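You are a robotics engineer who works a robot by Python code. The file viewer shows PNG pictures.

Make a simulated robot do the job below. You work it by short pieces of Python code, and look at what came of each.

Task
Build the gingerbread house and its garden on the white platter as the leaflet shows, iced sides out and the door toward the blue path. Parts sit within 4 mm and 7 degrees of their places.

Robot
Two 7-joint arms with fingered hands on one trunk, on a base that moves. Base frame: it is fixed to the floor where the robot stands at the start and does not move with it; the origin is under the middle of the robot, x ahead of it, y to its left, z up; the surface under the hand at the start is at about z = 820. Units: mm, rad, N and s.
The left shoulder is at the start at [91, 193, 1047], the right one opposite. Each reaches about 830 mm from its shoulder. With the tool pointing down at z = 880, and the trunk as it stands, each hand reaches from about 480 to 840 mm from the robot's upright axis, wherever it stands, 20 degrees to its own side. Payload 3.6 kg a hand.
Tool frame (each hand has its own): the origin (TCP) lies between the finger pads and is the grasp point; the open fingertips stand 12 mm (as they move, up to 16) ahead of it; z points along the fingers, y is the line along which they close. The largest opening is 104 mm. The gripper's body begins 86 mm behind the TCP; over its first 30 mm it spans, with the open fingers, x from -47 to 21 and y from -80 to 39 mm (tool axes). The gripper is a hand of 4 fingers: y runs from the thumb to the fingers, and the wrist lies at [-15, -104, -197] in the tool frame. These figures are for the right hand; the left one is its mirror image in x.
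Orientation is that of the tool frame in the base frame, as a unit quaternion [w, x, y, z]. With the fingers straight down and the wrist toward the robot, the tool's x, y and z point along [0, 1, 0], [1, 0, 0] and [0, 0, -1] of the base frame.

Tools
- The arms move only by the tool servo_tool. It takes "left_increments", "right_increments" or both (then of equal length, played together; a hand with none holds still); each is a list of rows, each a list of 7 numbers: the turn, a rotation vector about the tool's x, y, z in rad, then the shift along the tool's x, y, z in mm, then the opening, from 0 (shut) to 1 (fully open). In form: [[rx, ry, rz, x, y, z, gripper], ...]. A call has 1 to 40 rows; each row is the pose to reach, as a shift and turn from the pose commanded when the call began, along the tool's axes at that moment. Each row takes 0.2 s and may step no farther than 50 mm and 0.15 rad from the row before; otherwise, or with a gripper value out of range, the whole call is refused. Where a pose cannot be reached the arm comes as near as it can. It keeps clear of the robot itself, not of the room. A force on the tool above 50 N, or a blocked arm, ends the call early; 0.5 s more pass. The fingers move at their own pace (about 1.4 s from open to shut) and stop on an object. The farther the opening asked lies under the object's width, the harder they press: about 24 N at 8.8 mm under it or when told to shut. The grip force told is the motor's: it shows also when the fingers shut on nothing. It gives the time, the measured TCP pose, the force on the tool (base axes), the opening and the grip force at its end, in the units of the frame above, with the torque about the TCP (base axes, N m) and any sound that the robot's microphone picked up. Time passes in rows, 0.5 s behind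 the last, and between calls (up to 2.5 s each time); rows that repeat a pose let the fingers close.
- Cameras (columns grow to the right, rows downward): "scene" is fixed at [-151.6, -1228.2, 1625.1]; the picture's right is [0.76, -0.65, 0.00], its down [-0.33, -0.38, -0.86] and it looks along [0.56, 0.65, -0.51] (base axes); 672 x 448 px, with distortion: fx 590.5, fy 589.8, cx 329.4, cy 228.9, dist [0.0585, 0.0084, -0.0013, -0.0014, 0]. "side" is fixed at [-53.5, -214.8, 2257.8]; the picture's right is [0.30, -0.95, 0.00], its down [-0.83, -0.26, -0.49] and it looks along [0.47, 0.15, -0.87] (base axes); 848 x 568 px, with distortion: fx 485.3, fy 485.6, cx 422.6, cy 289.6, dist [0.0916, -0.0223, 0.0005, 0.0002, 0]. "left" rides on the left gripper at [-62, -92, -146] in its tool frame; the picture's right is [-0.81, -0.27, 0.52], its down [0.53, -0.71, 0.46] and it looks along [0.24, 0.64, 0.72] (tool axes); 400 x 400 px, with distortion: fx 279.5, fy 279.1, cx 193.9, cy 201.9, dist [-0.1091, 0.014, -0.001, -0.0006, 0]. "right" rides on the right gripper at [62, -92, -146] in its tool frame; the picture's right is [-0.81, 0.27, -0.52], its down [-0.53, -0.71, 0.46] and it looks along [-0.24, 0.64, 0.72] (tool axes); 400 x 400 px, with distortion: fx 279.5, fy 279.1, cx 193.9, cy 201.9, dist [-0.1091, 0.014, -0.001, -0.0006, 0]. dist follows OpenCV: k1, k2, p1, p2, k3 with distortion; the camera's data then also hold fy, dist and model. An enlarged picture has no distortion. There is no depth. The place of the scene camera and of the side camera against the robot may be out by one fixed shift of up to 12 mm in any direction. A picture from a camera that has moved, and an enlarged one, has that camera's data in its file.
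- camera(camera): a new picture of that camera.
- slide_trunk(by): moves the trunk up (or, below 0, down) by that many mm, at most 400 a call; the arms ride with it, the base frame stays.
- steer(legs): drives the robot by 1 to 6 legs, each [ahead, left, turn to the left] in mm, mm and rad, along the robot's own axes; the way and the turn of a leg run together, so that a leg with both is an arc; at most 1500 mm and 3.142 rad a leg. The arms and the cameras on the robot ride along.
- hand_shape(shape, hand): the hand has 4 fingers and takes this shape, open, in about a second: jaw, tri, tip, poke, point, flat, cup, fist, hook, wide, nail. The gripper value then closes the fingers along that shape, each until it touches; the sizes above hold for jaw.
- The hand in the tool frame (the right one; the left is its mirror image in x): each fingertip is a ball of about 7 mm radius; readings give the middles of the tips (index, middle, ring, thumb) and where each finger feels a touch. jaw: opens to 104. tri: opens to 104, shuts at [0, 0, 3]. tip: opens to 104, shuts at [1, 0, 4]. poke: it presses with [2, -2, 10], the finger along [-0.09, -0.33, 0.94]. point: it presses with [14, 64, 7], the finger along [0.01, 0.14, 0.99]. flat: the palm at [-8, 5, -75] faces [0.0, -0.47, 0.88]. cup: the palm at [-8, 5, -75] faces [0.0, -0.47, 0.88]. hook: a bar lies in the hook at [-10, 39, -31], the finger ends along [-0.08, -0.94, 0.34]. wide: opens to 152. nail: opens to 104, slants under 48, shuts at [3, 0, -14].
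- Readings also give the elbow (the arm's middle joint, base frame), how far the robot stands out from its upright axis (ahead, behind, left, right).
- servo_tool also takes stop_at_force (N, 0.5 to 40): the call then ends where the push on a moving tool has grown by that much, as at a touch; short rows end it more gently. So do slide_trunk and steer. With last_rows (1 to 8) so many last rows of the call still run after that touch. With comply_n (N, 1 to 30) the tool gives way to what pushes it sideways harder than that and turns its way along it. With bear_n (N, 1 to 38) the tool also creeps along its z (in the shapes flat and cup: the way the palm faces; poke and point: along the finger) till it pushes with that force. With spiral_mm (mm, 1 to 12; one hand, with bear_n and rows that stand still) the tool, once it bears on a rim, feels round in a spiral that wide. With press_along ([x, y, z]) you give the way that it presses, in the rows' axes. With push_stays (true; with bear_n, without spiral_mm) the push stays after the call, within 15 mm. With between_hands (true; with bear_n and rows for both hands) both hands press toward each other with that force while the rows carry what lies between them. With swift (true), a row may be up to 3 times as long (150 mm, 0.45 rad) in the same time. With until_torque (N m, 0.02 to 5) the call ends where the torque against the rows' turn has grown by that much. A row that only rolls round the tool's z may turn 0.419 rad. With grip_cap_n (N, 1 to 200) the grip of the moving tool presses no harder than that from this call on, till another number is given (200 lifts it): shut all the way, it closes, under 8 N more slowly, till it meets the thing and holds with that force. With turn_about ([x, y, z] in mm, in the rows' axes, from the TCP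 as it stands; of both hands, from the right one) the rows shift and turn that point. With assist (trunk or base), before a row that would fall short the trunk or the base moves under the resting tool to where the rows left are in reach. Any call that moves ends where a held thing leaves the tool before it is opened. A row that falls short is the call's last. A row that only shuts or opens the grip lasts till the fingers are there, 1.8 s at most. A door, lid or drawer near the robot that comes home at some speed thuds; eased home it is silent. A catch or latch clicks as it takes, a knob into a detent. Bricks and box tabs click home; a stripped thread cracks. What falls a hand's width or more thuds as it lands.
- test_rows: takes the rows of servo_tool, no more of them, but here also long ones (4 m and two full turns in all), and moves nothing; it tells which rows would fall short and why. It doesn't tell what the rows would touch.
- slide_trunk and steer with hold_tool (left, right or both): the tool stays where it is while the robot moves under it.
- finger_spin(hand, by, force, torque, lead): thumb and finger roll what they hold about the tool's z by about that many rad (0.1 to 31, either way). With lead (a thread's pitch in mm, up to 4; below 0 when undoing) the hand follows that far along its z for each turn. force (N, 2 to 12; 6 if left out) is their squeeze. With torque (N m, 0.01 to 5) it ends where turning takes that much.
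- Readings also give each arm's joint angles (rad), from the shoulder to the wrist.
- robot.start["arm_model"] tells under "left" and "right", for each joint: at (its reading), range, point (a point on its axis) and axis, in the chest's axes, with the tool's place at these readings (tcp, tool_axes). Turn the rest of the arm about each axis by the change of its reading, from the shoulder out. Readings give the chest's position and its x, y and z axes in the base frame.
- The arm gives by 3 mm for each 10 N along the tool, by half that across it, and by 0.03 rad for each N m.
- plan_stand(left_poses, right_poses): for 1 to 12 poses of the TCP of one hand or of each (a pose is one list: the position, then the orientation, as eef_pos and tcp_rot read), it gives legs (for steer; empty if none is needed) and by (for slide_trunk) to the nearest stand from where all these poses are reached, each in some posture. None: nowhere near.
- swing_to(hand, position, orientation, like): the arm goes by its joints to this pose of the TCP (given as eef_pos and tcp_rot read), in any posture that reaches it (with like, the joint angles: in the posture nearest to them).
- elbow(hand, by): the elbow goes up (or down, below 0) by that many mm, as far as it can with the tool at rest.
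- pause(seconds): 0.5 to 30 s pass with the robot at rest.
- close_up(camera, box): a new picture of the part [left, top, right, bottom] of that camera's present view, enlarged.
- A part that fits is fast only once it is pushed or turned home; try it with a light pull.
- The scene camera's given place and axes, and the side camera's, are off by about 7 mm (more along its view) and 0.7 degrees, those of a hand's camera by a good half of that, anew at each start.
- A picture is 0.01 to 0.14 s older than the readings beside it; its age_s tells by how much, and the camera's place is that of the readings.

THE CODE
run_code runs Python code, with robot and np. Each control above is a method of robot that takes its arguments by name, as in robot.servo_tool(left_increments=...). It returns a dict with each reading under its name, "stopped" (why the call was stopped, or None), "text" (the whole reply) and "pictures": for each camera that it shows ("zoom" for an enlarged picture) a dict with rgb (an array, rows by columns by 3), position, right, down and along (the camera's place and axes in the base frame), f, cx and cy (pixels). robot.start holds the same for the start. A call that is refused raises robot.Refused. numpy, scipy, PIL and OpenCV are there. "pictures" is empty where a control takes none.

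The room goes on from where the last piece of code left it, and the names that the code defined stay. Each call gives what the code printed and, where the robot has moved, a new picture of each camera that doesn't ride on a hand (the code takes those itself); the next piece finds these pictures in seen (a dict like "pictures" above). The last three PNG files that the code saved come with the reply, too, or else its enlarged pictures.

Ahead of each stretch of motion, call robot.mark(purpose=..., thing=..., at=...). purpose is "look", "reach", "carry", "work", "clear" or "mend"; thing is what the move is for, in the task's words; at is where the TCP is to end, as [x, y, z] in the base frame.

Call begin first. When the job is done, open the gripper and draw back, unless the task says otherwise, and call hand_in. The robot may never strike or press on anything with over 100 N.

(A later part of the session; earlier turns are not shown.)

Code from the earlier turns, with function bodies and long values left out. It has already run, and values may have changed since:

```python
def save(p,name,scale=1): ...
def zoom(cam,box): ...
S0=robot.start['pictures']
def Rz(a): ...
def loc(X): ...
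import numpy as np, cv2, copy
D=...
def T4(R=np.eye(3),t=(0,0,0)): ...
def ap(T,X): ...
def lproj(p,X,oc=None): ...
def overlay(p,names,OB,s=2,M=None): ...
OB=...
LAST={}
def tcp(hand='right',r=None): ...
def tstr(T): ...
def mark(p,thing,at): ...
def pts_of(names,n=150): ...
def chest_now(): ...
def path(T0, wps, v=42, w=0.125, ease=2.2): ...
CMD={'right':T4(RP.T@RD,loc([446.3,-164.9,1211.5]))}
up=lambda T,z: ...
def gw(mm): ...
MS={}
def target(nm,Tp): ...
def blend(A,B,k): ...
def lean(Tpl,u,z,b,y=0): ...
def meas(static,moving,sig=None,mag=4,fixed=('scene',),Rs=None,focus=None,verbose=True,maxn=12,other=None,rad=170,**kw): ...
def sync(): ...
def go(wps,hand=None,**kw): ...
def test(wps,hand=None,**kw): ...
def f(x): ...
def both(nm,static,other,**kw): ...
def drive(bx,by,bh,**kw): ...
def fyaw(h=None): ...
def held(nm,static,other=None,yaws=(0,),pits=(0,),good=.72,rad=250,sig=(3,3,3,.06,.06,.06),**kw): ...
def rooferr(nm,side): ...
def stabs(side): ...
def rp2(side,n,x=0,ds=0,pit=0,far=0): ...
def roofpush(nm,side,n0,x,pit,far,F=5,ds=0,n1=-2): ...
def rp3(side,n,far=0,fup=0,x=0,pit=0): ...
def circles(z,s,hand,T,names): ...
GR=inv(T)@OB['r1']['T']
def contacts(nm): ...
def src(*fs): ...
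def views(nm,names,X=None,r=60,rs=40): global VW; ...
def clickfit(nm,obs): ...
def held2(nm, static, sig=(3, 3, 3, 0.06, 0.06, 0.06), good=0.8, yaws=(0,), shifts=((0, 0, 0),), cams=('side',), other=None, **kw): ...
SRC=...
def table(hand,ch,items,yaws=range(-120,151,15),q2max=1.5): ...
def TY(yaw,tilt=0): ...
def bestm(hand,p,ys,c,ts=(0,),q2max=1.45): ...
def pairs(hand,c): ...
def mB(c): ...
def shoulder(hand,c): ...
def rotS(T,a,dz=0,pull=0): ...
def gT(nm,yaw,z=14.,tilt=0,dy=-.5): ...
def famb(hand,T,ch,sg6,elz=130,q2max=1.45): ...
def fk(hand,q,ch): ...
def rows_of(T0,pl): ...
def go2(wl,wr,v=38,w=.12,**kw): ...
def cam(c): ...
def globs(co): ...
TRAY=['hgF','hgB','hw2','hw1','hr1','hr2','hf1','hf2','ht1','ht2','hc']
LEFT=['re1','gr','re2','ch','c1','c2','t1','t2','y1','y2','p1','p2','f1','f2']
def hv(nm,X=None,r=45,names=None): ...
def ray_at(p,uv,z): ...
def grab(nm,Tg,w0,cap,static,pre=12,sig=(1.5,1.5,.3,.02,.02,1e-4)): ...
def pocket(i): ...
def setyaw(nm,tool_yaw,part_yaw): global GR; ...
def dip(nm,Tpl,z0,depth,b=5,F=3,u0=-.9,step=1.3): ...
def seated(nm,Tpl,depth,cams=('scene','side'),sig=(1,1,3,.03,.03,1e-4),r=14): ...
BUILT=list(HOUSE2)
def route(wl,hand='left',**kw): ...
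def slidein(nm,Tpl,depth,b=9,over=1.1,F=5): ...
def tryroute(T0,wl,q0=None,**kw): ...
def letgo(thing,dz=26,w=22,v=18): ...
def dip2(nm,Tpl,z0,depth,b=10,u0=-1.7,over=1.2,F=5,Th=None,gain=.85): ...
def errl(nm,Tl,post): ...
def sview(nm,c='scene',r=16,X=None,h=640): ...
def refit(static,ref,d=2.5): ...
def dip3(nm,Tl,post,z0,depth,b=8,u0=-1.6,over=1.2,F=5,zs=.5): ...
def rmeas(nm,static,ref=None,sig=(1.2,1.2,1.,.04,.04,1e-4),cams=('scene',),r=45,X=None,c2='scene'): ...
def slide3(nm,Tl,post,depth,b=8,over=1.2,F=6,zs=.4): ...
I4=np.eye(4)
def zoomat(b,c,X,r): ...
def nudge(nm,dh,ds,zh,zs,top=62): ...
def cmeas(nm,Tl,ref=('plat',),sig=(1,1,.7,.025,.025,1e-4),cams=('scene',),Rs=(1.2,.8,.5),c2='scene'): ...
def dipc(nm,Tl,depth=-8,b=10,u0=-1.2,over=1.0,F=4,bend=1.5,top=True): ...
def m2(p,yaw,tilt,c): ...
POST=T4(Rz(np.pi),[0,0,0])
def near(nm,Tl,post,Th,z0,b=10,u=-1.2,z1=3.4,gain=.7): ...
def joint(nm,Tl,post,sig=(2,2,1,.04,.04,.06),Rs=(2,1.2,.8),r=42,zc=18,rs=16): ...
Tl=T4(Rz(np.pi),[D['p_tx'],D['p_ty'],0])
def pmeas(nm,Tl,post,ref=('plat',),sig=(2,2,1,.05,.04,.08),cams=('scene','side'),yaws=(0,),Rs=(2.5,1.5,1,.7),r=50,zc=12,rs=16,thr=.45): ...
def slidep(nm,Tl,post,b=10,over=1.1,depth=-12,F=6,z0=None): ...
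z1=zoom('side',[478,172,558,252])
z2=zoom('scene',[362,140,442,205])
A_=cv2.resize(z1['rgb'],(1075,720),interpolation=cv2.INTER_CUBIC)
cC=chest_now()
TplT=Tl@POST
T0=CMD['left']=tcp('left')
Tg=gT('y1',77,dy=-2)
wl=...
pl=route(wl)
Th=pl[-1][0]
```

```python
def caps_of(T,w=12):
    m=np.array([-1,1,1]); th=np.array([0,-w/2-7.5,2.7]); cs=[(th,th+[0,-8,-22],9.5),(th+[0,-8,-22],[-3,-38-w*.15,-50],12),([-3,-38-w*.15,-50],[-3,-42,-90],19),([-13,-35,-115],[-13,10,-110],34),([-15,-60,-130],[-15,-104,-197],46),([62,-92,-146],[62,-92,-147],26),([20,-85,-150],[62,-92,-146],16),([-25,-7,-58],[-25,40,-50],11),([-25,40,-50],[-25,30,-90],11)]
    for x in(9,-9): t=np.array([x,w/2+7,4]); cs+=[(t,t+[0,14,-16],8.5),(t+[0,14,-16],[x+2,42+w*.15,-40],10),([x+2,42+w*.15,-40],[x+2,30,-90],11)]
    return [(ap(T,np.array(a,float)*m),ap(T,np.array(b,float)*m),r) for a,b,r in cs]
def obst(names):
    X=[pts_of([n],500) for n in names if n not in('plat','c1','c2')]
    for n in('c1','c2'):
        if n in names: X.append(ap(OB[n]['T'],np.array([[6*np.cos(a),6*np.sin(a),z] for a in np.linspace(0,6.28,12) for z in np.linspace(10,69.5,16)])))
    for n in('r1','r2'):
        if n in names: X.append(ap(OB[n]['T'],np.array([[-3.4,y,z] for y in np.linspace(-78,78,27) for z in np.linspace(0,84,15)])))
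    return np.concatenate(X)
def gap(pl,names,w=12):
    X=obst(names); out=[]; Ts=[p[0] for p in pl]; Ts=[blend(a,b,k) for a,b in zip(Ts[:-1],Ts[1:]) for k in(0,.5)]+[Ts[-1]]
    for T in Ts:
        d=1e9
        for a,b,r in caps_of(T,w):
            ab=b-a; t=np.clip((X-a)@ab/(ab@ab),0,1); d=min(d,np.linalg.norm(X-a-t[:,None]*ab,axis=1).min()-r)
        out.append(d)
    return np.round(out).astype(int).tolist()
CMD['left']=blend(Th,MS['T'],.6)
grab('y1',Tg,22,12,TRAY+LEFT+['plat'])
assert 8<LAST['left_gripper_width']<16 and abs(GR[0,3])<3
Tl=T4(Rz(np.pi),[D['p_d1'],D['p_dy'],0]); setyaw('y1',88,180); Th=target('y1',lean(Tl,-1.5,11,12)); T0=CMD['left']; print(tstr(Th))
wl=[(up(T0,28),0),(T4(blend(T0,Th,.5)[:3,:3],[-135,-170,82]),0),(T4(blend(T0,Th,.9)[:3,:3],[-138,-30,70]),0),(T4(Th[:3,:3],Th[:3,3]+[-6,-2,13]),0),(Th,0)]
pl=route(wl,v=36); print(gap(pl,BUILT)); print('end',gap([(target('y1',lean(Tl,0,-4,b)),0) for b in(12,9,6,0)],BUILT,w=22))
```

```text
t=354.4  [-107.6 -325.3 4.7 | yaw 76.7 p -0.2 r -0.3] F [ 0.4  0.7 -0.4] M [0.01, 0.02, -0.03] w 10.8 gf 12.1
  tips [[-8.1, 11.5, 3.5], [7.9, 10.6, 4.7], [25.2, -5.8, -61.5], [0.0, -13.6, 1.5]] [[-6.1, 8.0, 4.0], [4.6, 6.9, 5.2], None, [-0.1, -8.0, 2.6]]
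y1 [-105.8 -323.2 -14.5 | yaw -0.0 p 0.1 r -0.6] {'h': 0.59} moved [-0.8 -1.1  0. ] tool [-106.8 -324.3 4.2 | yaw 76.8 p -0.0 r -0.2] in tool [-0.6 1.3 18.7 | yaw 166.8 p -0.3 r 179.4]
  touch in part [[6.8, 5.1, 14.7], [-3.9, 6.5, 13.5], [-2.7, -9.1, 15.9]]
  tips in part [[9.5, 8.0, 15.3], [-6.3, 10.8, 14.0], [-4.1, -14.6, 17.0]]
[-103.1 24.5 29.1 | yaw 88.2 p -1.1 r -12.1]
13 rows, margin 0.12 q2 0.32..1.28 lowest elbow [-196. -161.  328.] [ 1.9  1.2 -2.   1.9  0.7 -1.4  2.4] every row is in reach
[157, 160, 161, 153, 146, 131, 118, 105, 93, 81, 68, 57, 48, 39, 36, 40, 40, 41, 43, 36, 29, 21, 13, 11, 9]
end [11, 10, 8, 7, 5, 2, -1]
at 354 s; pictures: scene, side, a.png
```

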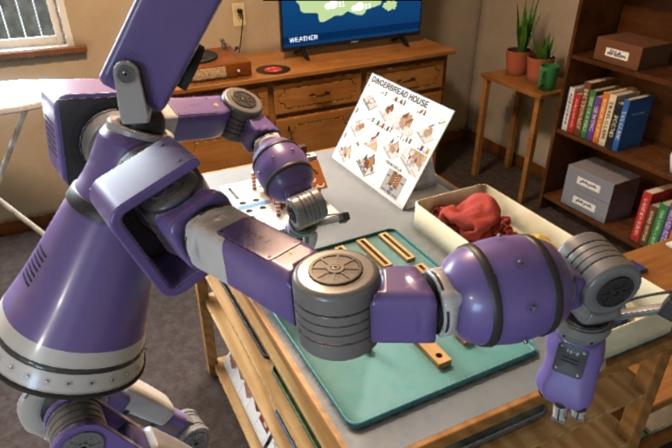

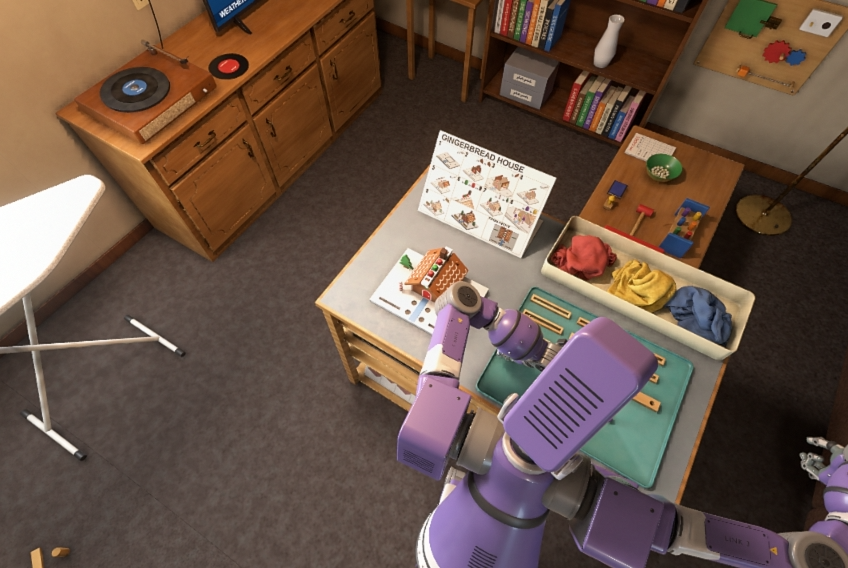

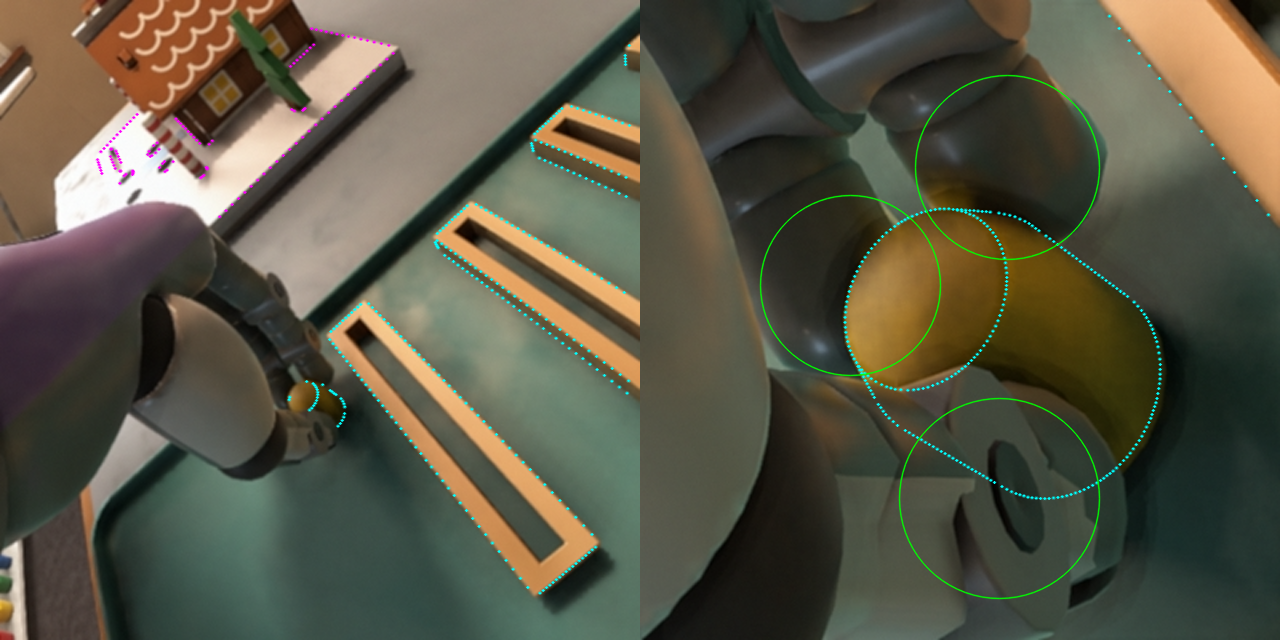

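```python
best=[]
for yw in(85,90,95,100):
    setyaw('y1',yw,180); g=[gap([(target('y1',lean(Tl,-1.5,11,14)),0)],BUILT)[0],gap([(target('y1',lean(Tl,0,-4,10)),0)],BUILT,w=22)[0]]; T_=target('y1',lean(Tl,0,0,14))
    print(yw,g,round(float(famb('left',T_,cC,-1,q2max=1.6)[0]),2)); best.append((min(g),yw))
yw=min(max(best)[1],95); setyaw('y1',yw,180); Th=target('y1',lean(Tl,-1.5,11,14)); T0=CMD['left']
wl=[(up(T0,28),0),(T4(blend(T0,Th,.5)[:3,:3],[-135,-170,82]),0),(T4(blend(T0,Th,.9)[:3,:3],[-138,-30,70]),0),(T4(Th[:3,:3],Th[:3,3]+[-6,-2,13]),0),(Th,0)]
pl=route(wl,v=36); g=gap(pl,BUILT); print(yw,g); assert min(g)>=10
mark('carry','yellow gumdrop',target('y1',lean(Tl,0,-4,10))[:3,3]); go(None,pl=pl); print(np.round(LAST['left_joint angles'],2))
def gmeas(nm,Tl,ref=('plat','gF'),thr=.35,sig=(1.2,1.2,.8,.04,.04,1e-4),cams=('scene','side'),Rs=(2.5,1.5,1,.7)):
    return pmeas(nm,Tl,I4,ref=ref,sig=sig,cams=cams,Rs=Rs,r=36,zc=6,rs=11,thr=thr)
gmeas('y1',Tl); print(tstr(Th))
```

```text
85 [9, 7] 0.63
90 [12, 11] 0.59
95 [14, 14] 0.55
100 [17, 15] 0.5
13 rows, margin 0.09 q2 0.32..1.27 lowest elbow [-196. -161.  328.] [ 1.9  1.2 -2.   1.8  0.8 -1.4  2.5] every row is in reach
95 [157, 159, 160, 152, 146, 131, 118, 105, 93, 81, 69, 57, 48, 40, 37, 41, 41, 42, 47, 40, 33, 25, 18, 16, 14]
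t=357.5  [-103.9 24.2 29.1 | yaw 95.2 p 0.5 r -14.1] F [0.6 0.2 0.1] M [0.0, 0.0, -0.01] w 10.7 gf 11.6
[ 1.9  1.2 -2.1  1.8  0.8 -1.4  2.5]
  ref [0.38, 0.23]
y1 {'h': 0.89, 'sc': 0.17, 'si': 0.0} slip [-0.6 1.1 0.2 | yaw 1.0 p 1.5 r 3.8] tool [-104.0 25.6 29.5 | yaw 94.9 p 0.5 r -14.0]
  lean frame: u,v,z [-1.6 -0.1 11.9] yaw 0.9 lean 15.4 side 4.0
[-103.5 24.4 29.0 | yaw 95.0 p 0.6 r -14.1]
at 357 s; pictures: scene, side, a.png
```

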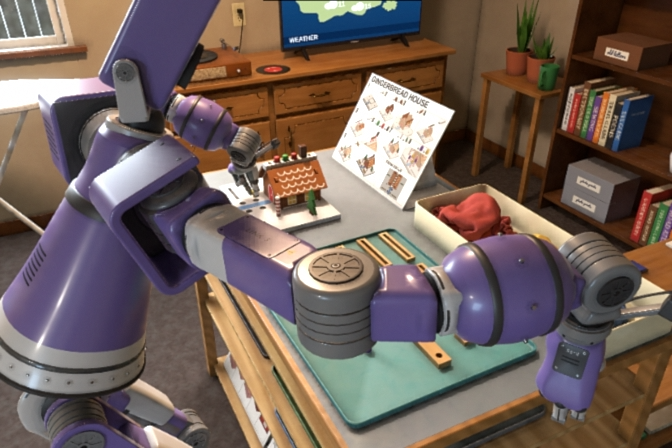

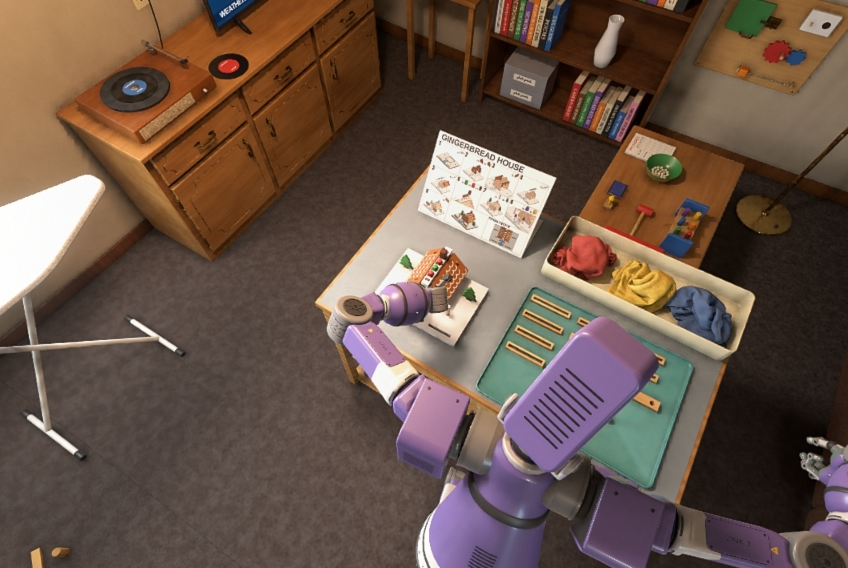

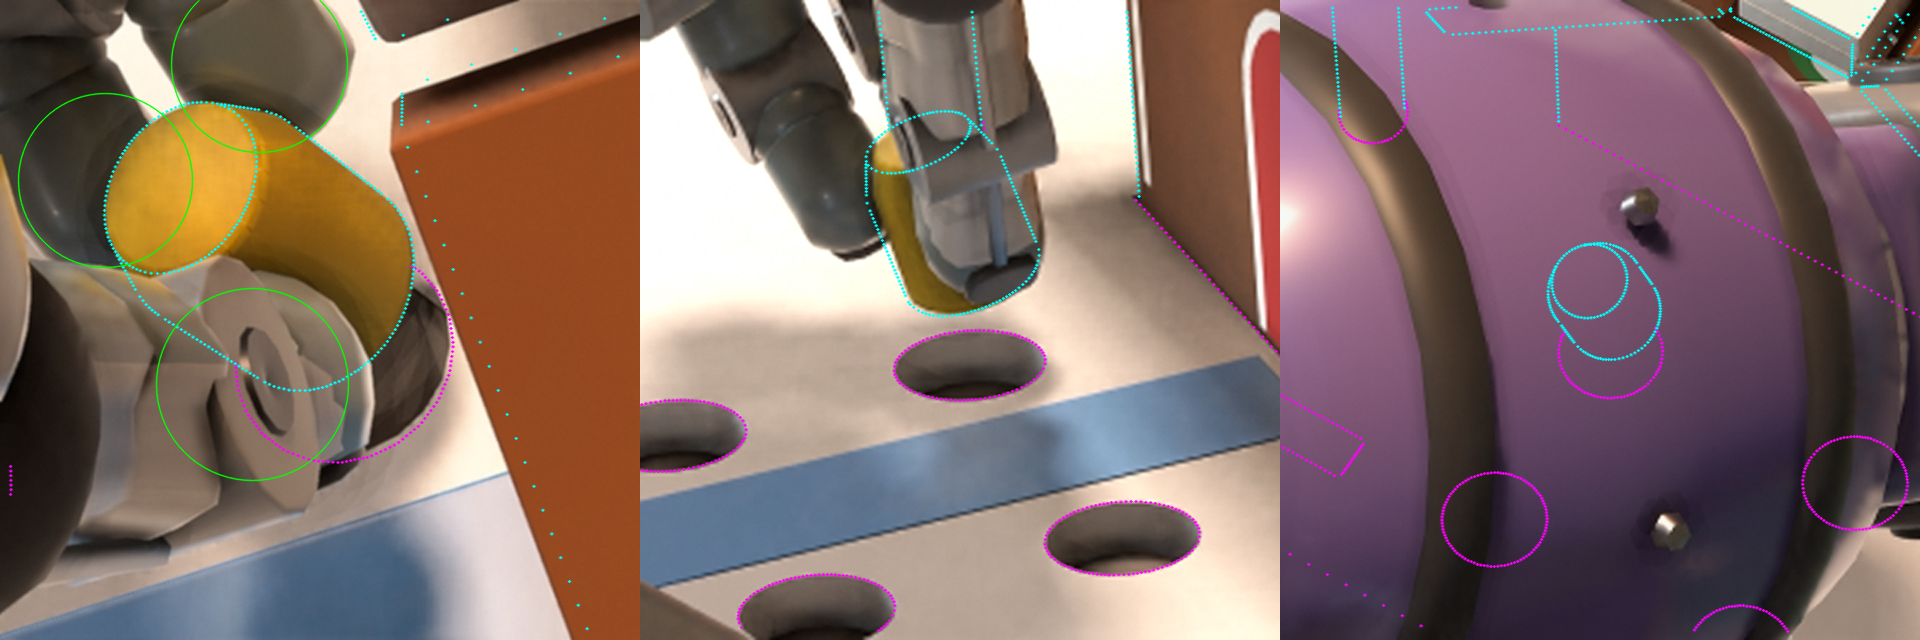

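```python
def dipg(nm,Tl,z0,depth=-4.6,b=14,bend=10,u0=-1.4,over=1.2,F=5):
    pl=[(u0,z,b) for z in np.linspace(z0,3,max(2,int(np.ceil((z0-3)/2.6))+1))]
    pl+=[(u0,1.7,b),(u0*.6,.9,b),(0,.4,b),(over*.7,-.1,b),(over,-.9,b),(over*.8,-1.9,b*.75+bend*.25),(over*.3,-3.1,(b+bend)/2),(-bend*.04,depth,bend)]
    pl=[(target(nm,lean(Tl,u,z,bb)),0) for u,z,bb in pl]; g=gap(pl,BUILT); assert min(g)>5,g
    r=go(None,pl=pl,stop_at_force=F); sync(); return r
CMD['left']=blend(Th,MS['T'],.7)
dipg('y1',Tl,9.5); gmeas('y1',Tl,thr=.2)
```

```text
t=360.2  [-103.6 22.4 13.3 | yaw 94.9 p -3.9 r -9.3] F [0.3 1.8 1.2] M [0.05, 0.05, 0.0] w 9.3 gf 11.9
  ref [0.82, 0.31]
y1 {'h': 0.96, 'sc': 0.87, 'si': 0.0} slip [-0.5 0.4 0.1 | yaw -0.0 p 0.2 r -0.1] tool [-103.8 23.8 13.7 | yaw 95.1 p -3.5 r -9.3]
  lean frame: u,v,z [-0.8  0.9 -4.1] yaw 0.4 lean 10.6 side 0.2
at 360 s; pictures: scene, side, a.png
```

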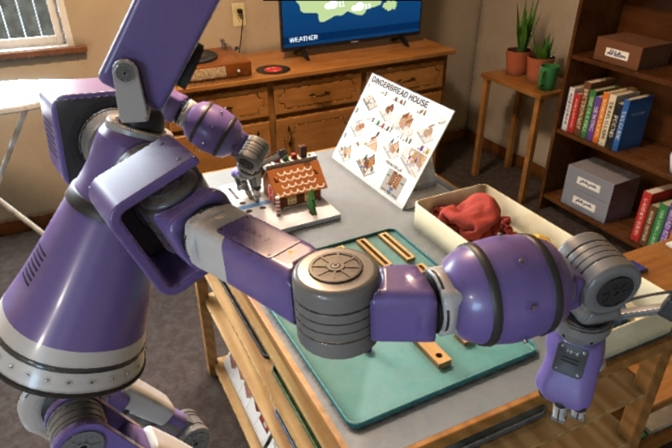

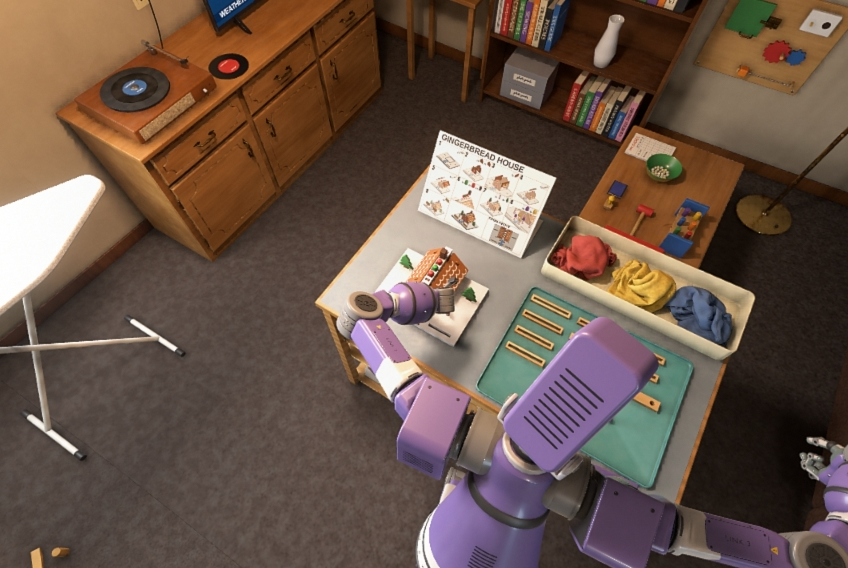

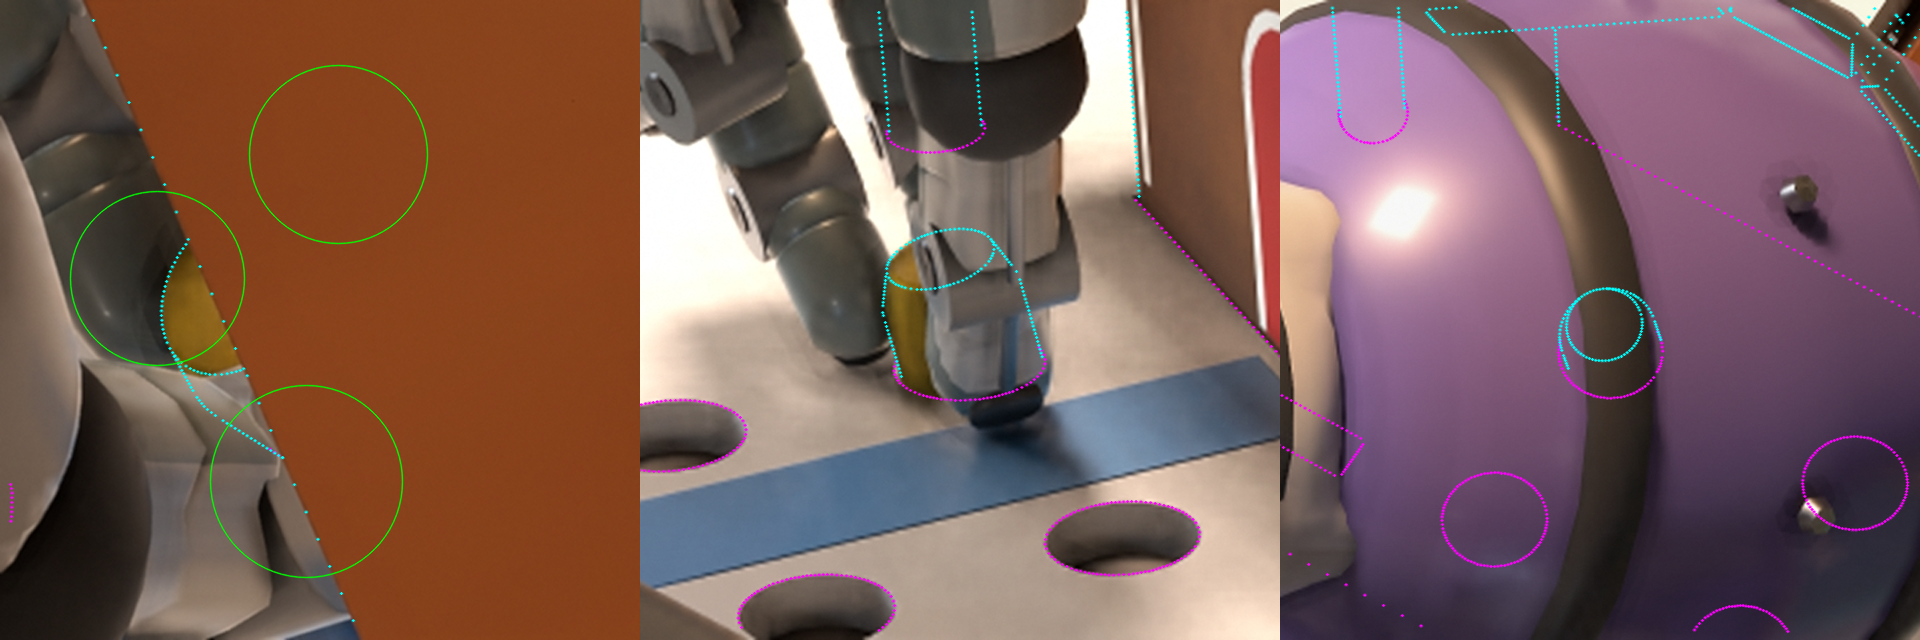

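```python
def letgo2(thing,d,w=22,v=18):
    T=CMD['left'].copy(); T1=T4(np.eye(3),d)@T; pl=[(T,gw(w))]+path(T,[(T1,gw(w))],v=v); g=gap(pl,BUILT,w=w); assert min(g)>4,g
    mark('clear',thing,T1[:3,3]); return go(None,pl=pl)
TlP=Tl.copy(); letgo2('yellow gumdrop',[-9,0,26]); LEFT.remove('y1')
T0=CMD['left']=tcp('left'); Tg=gT('p1',35,dy=-1.4,z=13.5)
wl=[(T4(blend(T0,Tg,.08)[:3,:3],[-142,-40,70]),gw(22)),(T4(blend(T0,Tg,.55)[:3,:3],[-128,-270,80]),gw(22)),(up(Tg,48),gw(22)),(up(Tg,27),gw(22))]
pl=route(wl); g=gap([(T0,0)]+pl,BUILT,w=22); print(g); assert min(g)>10
mark('reach','purple gumdrop',Tg[:3,3]); go(None,pl=pl); Th=pl[-1][0]; print(np.round(LAST['left_joint angles'],2),loc(LAST['left_elbow']).round())
seated('y1',TlP,-11.3,sig=(.5,.5,2,.04,.04,1e-4)); BUILT.append('y1')
T=meas(TRAY+LEFT,[],fixed=(),focus=OB['p1']['T'][:3,3],rad=260); save(np.hstack([overlay(MS['b'],MS['names'],OB,1.6),hv('p1')]),'a.png'); print(tstr(Tg))
```

```text
t=362.2  [-113.1 24.0 39.6 | yaw 94.8 p -3.9 r -9.3] F [ 0.3 -0.3  0.2] M [0.01, 0.03, 0.02] w 22.7 gf 0.0
14 rows, margin 0.23 q2 -0.02..1.20 lowest elbow [-174. -257.  366.] [ 2.   0.  -2.1  1.9  1.  -1.6  2.5] every row is in reach
[21, 24, 27, 35, 42, 44, 45, 43, 37, 38, 46, 57, 73, 91, 109, 127, 146, 165, 182, 196, 212, 229, 248, 264, 280, 283, 286, 283, 282]
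t=365.6  [-103.4 -462.9 30.7 | yaw 35.4 p 0.3 r -0.1] F [-0.2  0.4 -0.2] M [0.01, -0.02, 0.0] w 22.5 gf 0.0
[ 1.9  0.1 -2.   1.9  0.9 -1.7  2.4] [-175. -241.  337.]
y1 [-99.9 25.9 -12.0 | yaw -180.0 p -0.5 r -0.2] sd [0.32, 0.38, 0.58, 1.98, 1.85, 0.01] {'scene': '31/47 0.66', 'side': '33/50 0.27'}
  off [ -0.1   0.1 -12. ] tilt -0.5 -0.2
tool [-102.7 -463.2 31.3 | yaw 35.4 p 0.2 r 0.0] camoff [ 0.6 -0.6  1.5] [-0.02, -0.11, -0.03]
[-104.3 -462.2 2.7 | yaw 35.0 p 0.0 r 0.0]
at 366 s; pictures: scene, side, s.png, a.png
```

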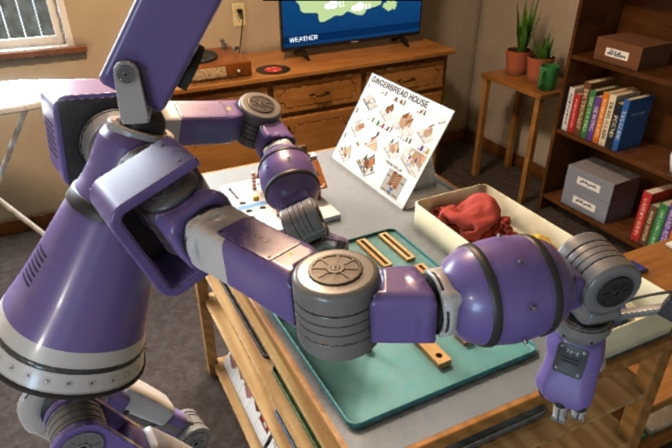

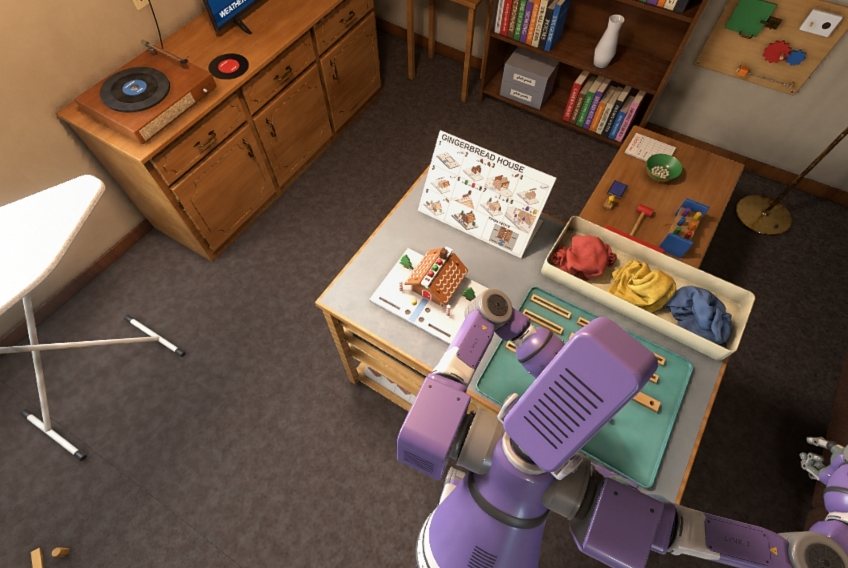

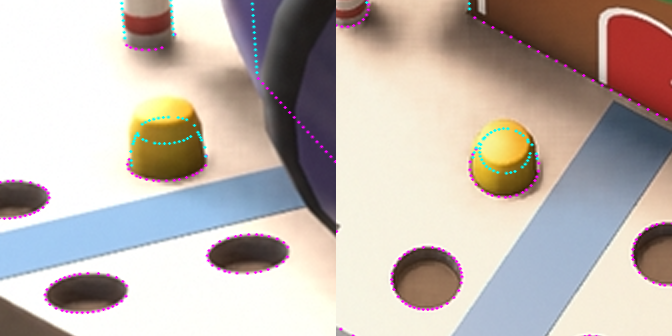

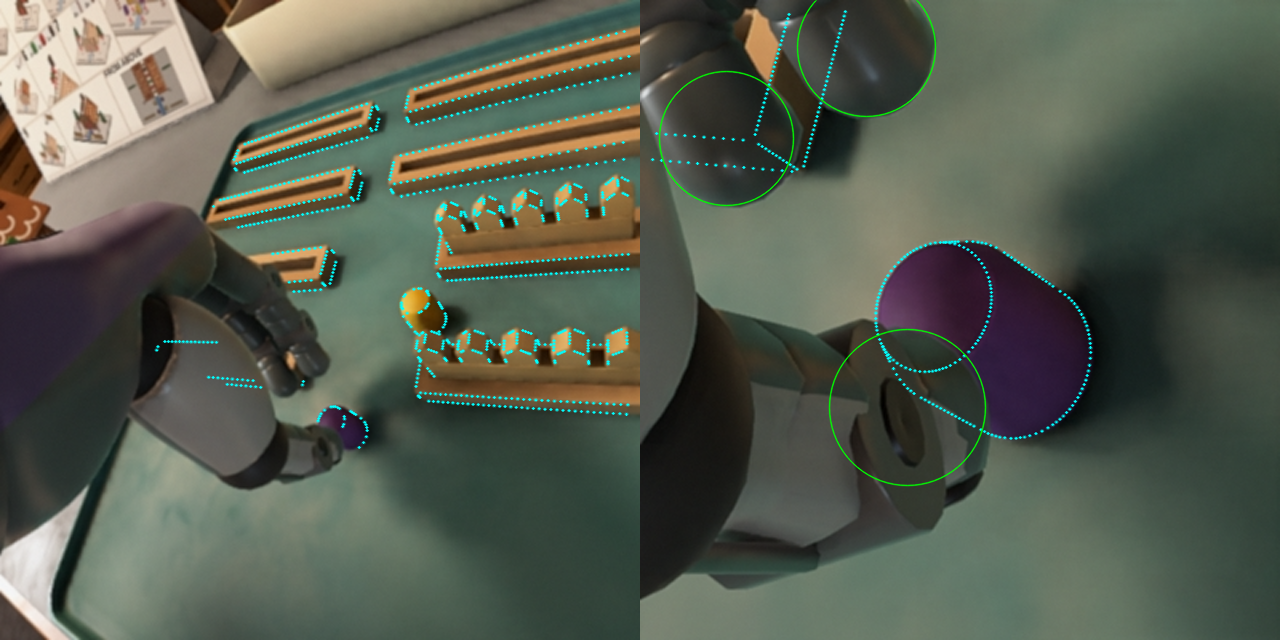

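```python
seated('y1',TlP,-7,sig=(.5,.5,2,.04,.04,1e-4))
X=np.array([-120,0,0.]); z=zoomat(S0['side'],'side',X,14); s=2; im=cv2.resize(z['rgb'],None,fx=s,fy=s,interpolation=cv2.INTER_CUBIC); a=np.linspace(-1.3,1.3,17)
for (x,y),dd in(((D['p_d2'],26),6),((D['p_d2'],-26),7.5),((D['p_d1'],-26),11.3)):
    P=np.c_[x+9.55*np.cos(a+.6),y+9.55*np.sin(a+.6),np.full(len(a),-dd)]
    for v in (lproj(z,P)+.5)*s-.5: cv2.circle(im,(int(round(v[0])),int(round(v[1]))),1,(0,200,0),-1)
c=(lproj(z,X)[0]*s).astype(int); save(im[max(0,c[1]-220):c[1]+220,max(0,c[0]-260):c[0]+260],'a.png',2)
```

```text
y1 [-99.8 25.9 -6.7 | yaw 180.0 p -0.1 r 0.3] sd [0.19, 0.25, 0.26, 1.2, 1.13, 0.01] {'scene': '52/65 0.05', 'side': '46/59 0.06'}
  off [-0.2  0.1 -6.7] tilt -0.1 0.3
at 366 s; pictures: s.png, a.png
```

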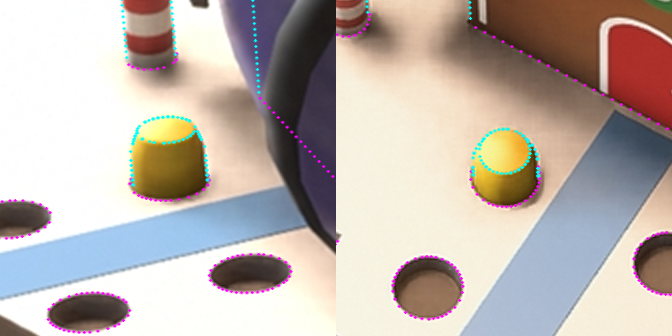

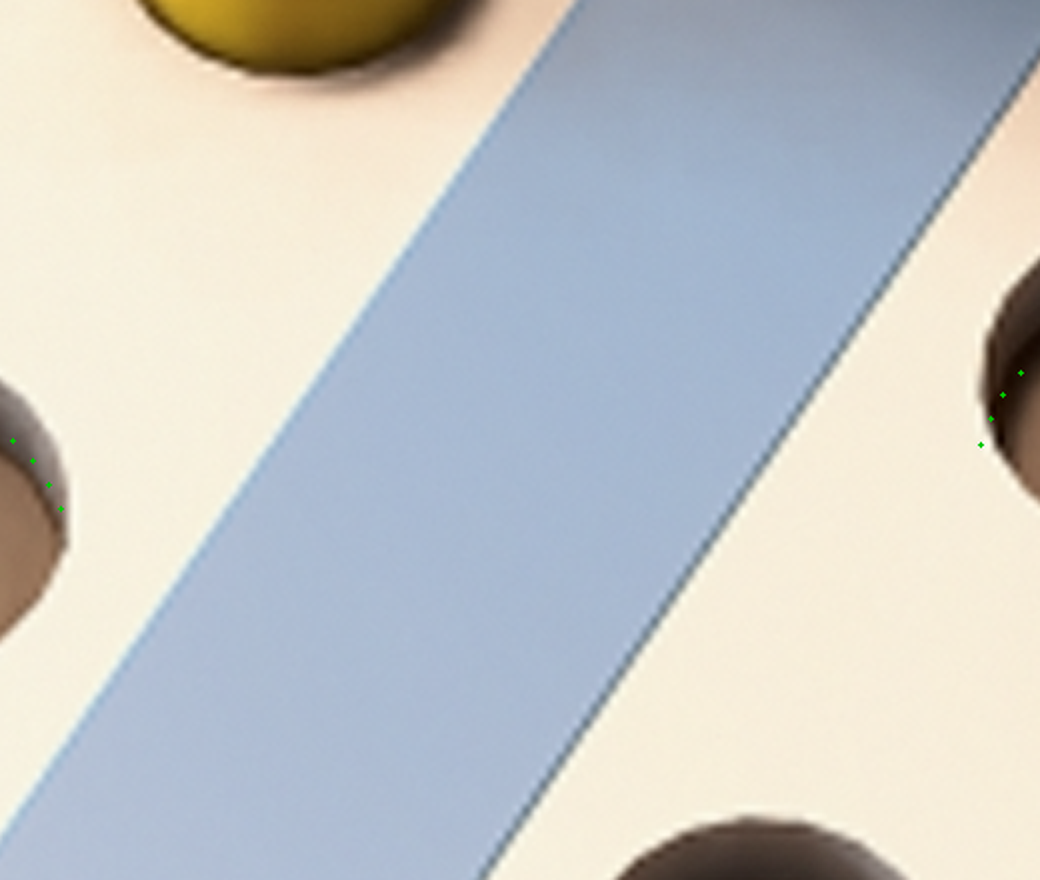

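```python
ims=[]
for (x,y) in((D['p_d2'],26),(D['p_d2'],-26),(D['p_d1'],-26)):
    im=cv2.resize(z['rgb'],None,fx=2,fy=2,interpolation=cv2.INTER_CUBIC); raw=im.copy()
    for dd,col in((6.8,(0,255,0)),(11.3,(255,0,0))):
        P=np.c_[x+9.55*np.cos(a+.6),y+9.55*np.sin(a+.6),np.full(len(a),-dd)]
        for v in (lproj(z,P)+.5)*2-.5: cv2.circle(im,(int(round(v[0])),int(round(v[1]))),1,col,-1)
    c=(lproj(z,np.array([x,y,0.]))[0]*2).astype(int); ims.append(np.vstack([q[c[1]-120:c[1]+120,c[0]-120:c[0]+120] for q in(im,raw)]))
save(np.hstack(ims),'a.png',2)
```

```text
at 366 s; pictures: a.png
```

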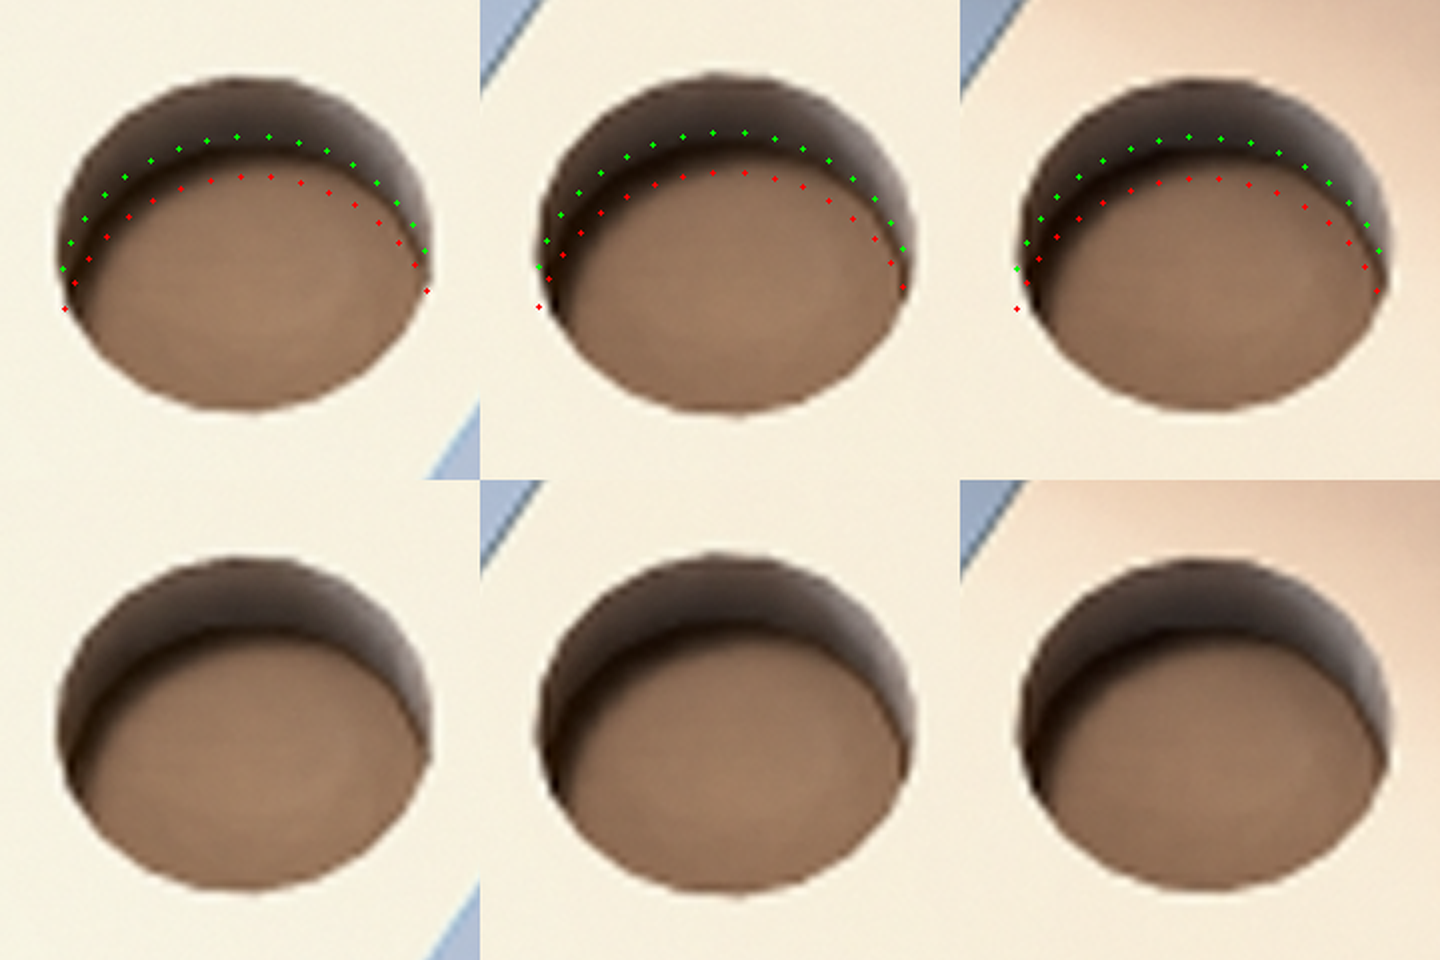

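```python
CMD['left']=blend(Th,MS['T'],.6)
grab('p1',Tg,22,12,TRAY+LEFT)
assert 8<LAST['left_gripper_width']<16 and abs(GR[0,3])<3
Tl=T4(Rz(np.pi),[D['p_d1'],-D['p_dy'],0]); best=[]
for yw in(70,75,80,85,90,95):
    setyaw('p1',yw,180); g=[gap([(target('p1',lean(Tl,-1.5,11,14)),0)],BUILT)[0],gap([(target('p1',lean(Tl,0,-4,10)),0)],BUILT,w=22)[0]]; T_=target('p1',lean(Tl,0,0,14))
    print(yw,g,round(float(famb('left',T_,cC,-1,q2max=1.6)[0]),2)); best.append((min(g),-yw))
yw=-max(best)[1]; setyaw('p1',yw,180); Th=target('p1',lean(Tl,-1.5,11,14)); T0=CMD['left']
wl=[(up(T0,30),0),(T4(blend(T0,Th,.5)[:3,:3],[-128,-270,78]),0),(T4(blend(T0,Th,.95)[:3,:3],[-142,-80,70]),0),(T4(Th[:3,:3],Th[:3,3]+[-7,-2,13]),0),(Th,0)]
pl=route(wl,v=38); g=gap(pl,BUILT); print(yw,g); assert min(g)>=9
mark('carry','purple gumdrop',target('p1',lean(Tl,0,-4,10))[:3,3]); go(None,pl=pl); print(np.round(LAST['left_joint angles'],2))
gmeas('p1',Tl); print(tstr(Th))
```

```text
t=368.1  [-103.2 -461.8 2.0 | yaw 34.8 p 0.4 r -0.0] F [ 0.4 -0.6 -0.1] M [-0.0, 0.01, -0.01] w 11.0 gf 8.2
  tips [[-9.1, 11.1, 4.4], [8.6, 11.8, 3.7], [24.7, -6.9, -57.0], [0.0, -14.2, 2.9]] [[-5.8, 7.9, 4.2], [5.7, 8.1, 4.0], None, [0.6, -8.1, 3.0]]
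p1 [-103.2 -461.3 -14.4 | yaw -0.0 p 0.2 r -0.4] {'h': 0.42} moved [-0.1  0.1  0. ] tool [-102.8 -462.5 1.4 | yaw 34.9 p 0.3 r 0.1] in tool [1.2 0.4 15.8 | yaw 124.9 p 0.1 r 179.7]
  touch in part [[10.2, -1.5, 11.6], [3.8, 8.0, 11.8], [-6.6, -5.5, 12.8]]
  tips in part [[14.7, -2.4, 11.4], [5.1, 12.5, 12.2], [-11.3, -9.4, 12.9]]
70 [6, 6] 0.5
75 [9, 6] 0.52
80 [12, 7] 0.54
85 [15, 8] 0.52
90 [17, 8] 0.48
95 [16, 7] 0.44
15 rows, margin 0.18 q2 0.01..1.22 lowest elbow [-175. -251.  340.] [ 1.9  1.2 -2.   2.   0.7 -1.4  2.5] every row is in reach
85 [278, 279, 281, 269, 257, 243, 229, 214, 199, 186, 174, 157, 140, 123, 108, 94, 80, 65, 53, 45, 39, 37, 43, 35, 30, 23, 16, 16, 15]
t=371.6  [-101.9 -26.5 26.6 | yaw 84.8 p -1.4 r -13.6] F [ 0.7 -0.2 -0.9] M [0.03, -0.01, -0.01] w 10.2 gf 7.9
[ 1.9  1.2 -2.   2.   0.7 -1.4  2.5]
  ref [0.51, 0.22]
p1 {'h': 0.64, 'sc': 0.74, 'si': 0.0} slip [-0.3 0.9 -0.0 | yaw 0.9 p 1.7 r 3.5] tool [-102.6 -25.3 26.1 | yaw 85.2 p -1.3 r -13.2]
  lean frame: u,v,z [-0.2 -0.4 10.5] yaw 0.9 lean 15.3 side 3.7
[-101.1 -26.6 26.6 | yaw 85.2 p -1.3 r -13.7]
at 372 s; pictures: scene, side, a.png
```

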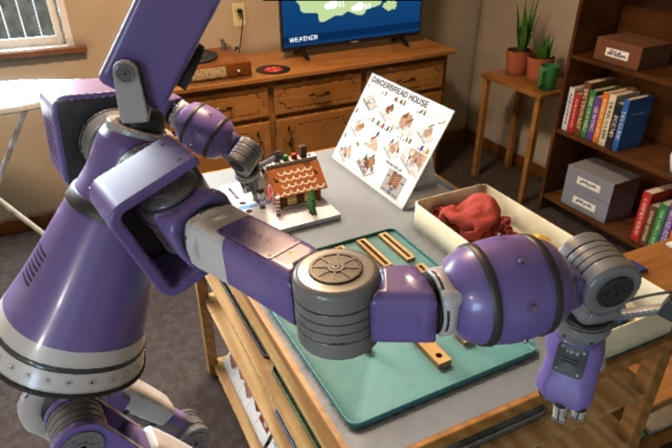

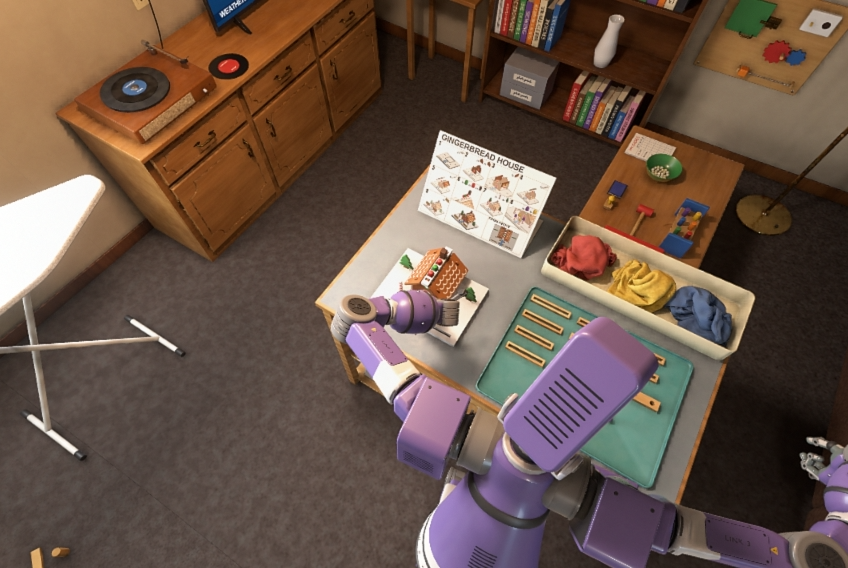

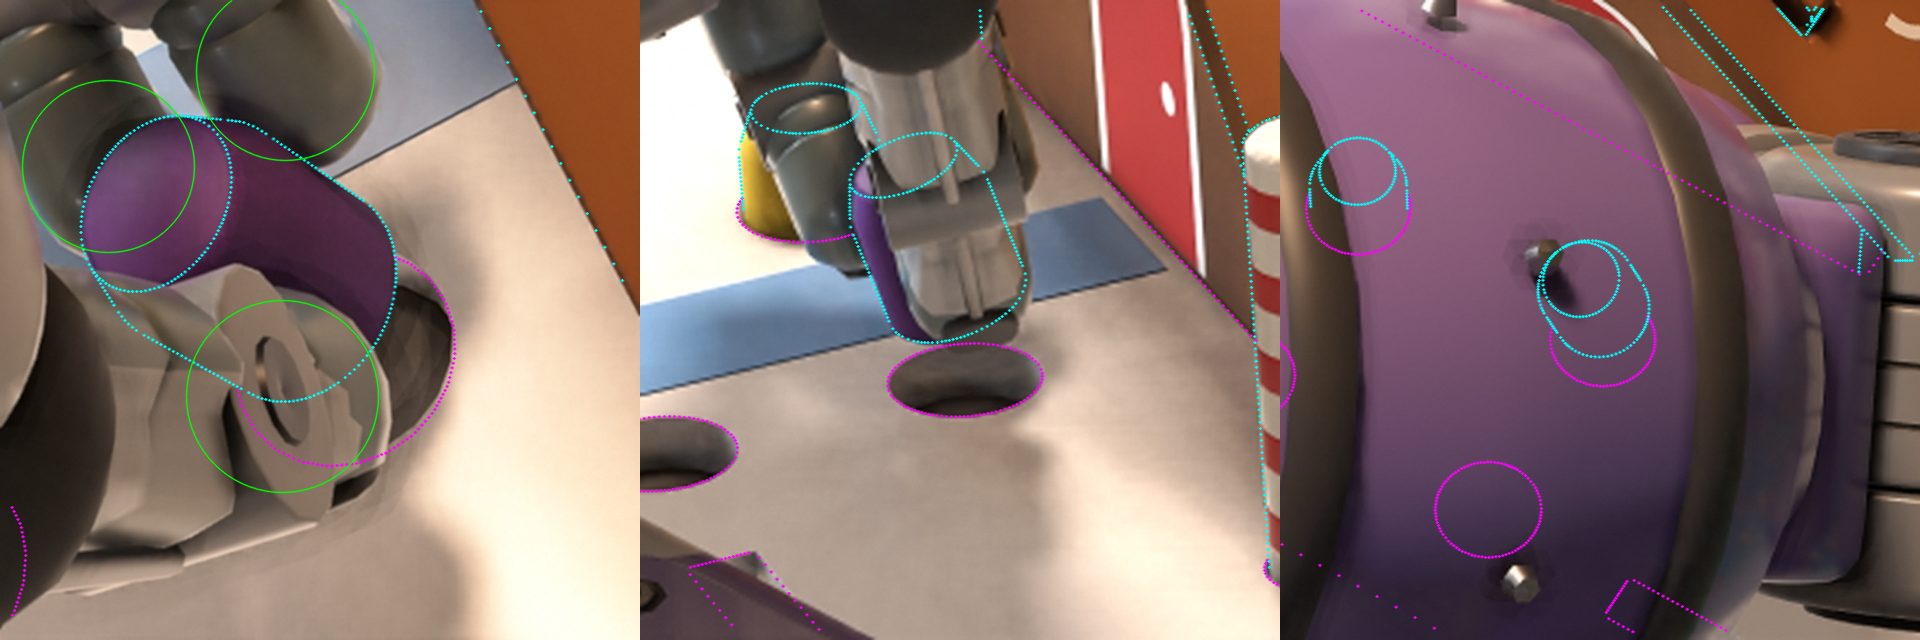

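```python
CMD['left']=blend(Th,MS['T'],.65)
dipg('p1',Tl,8,depth=-3.9,b=13,bend=9.5,F=4); gmeas('p1',Tl,thr=.2)
```

```text
t=374.2  [-100.3 -27.4 14.7 | yaw 84.5 p -4.1 r -7.6] F [-0.5 -0.  -0.3] M [0.02, 0.03, -0.04] w 10.5 gf 8.4
  ref [0.45, 0.36]
p1 {'h': 0.34, 'sc': 0.92, 'si': 0.0} slip [0.7 -0.3 0.1 | yaw -0.2 p -2.1 r -1.7] tool [-100.3 -26.1 14.0 | yaw 84.8 p -3.5 r -7.7]
  lean frame: u,v,z [-0.3 -0.6 -1.8] yaw -0.1 lean 7.8 side -0.9
at 374 s; pictures: scene, side, a.png
```

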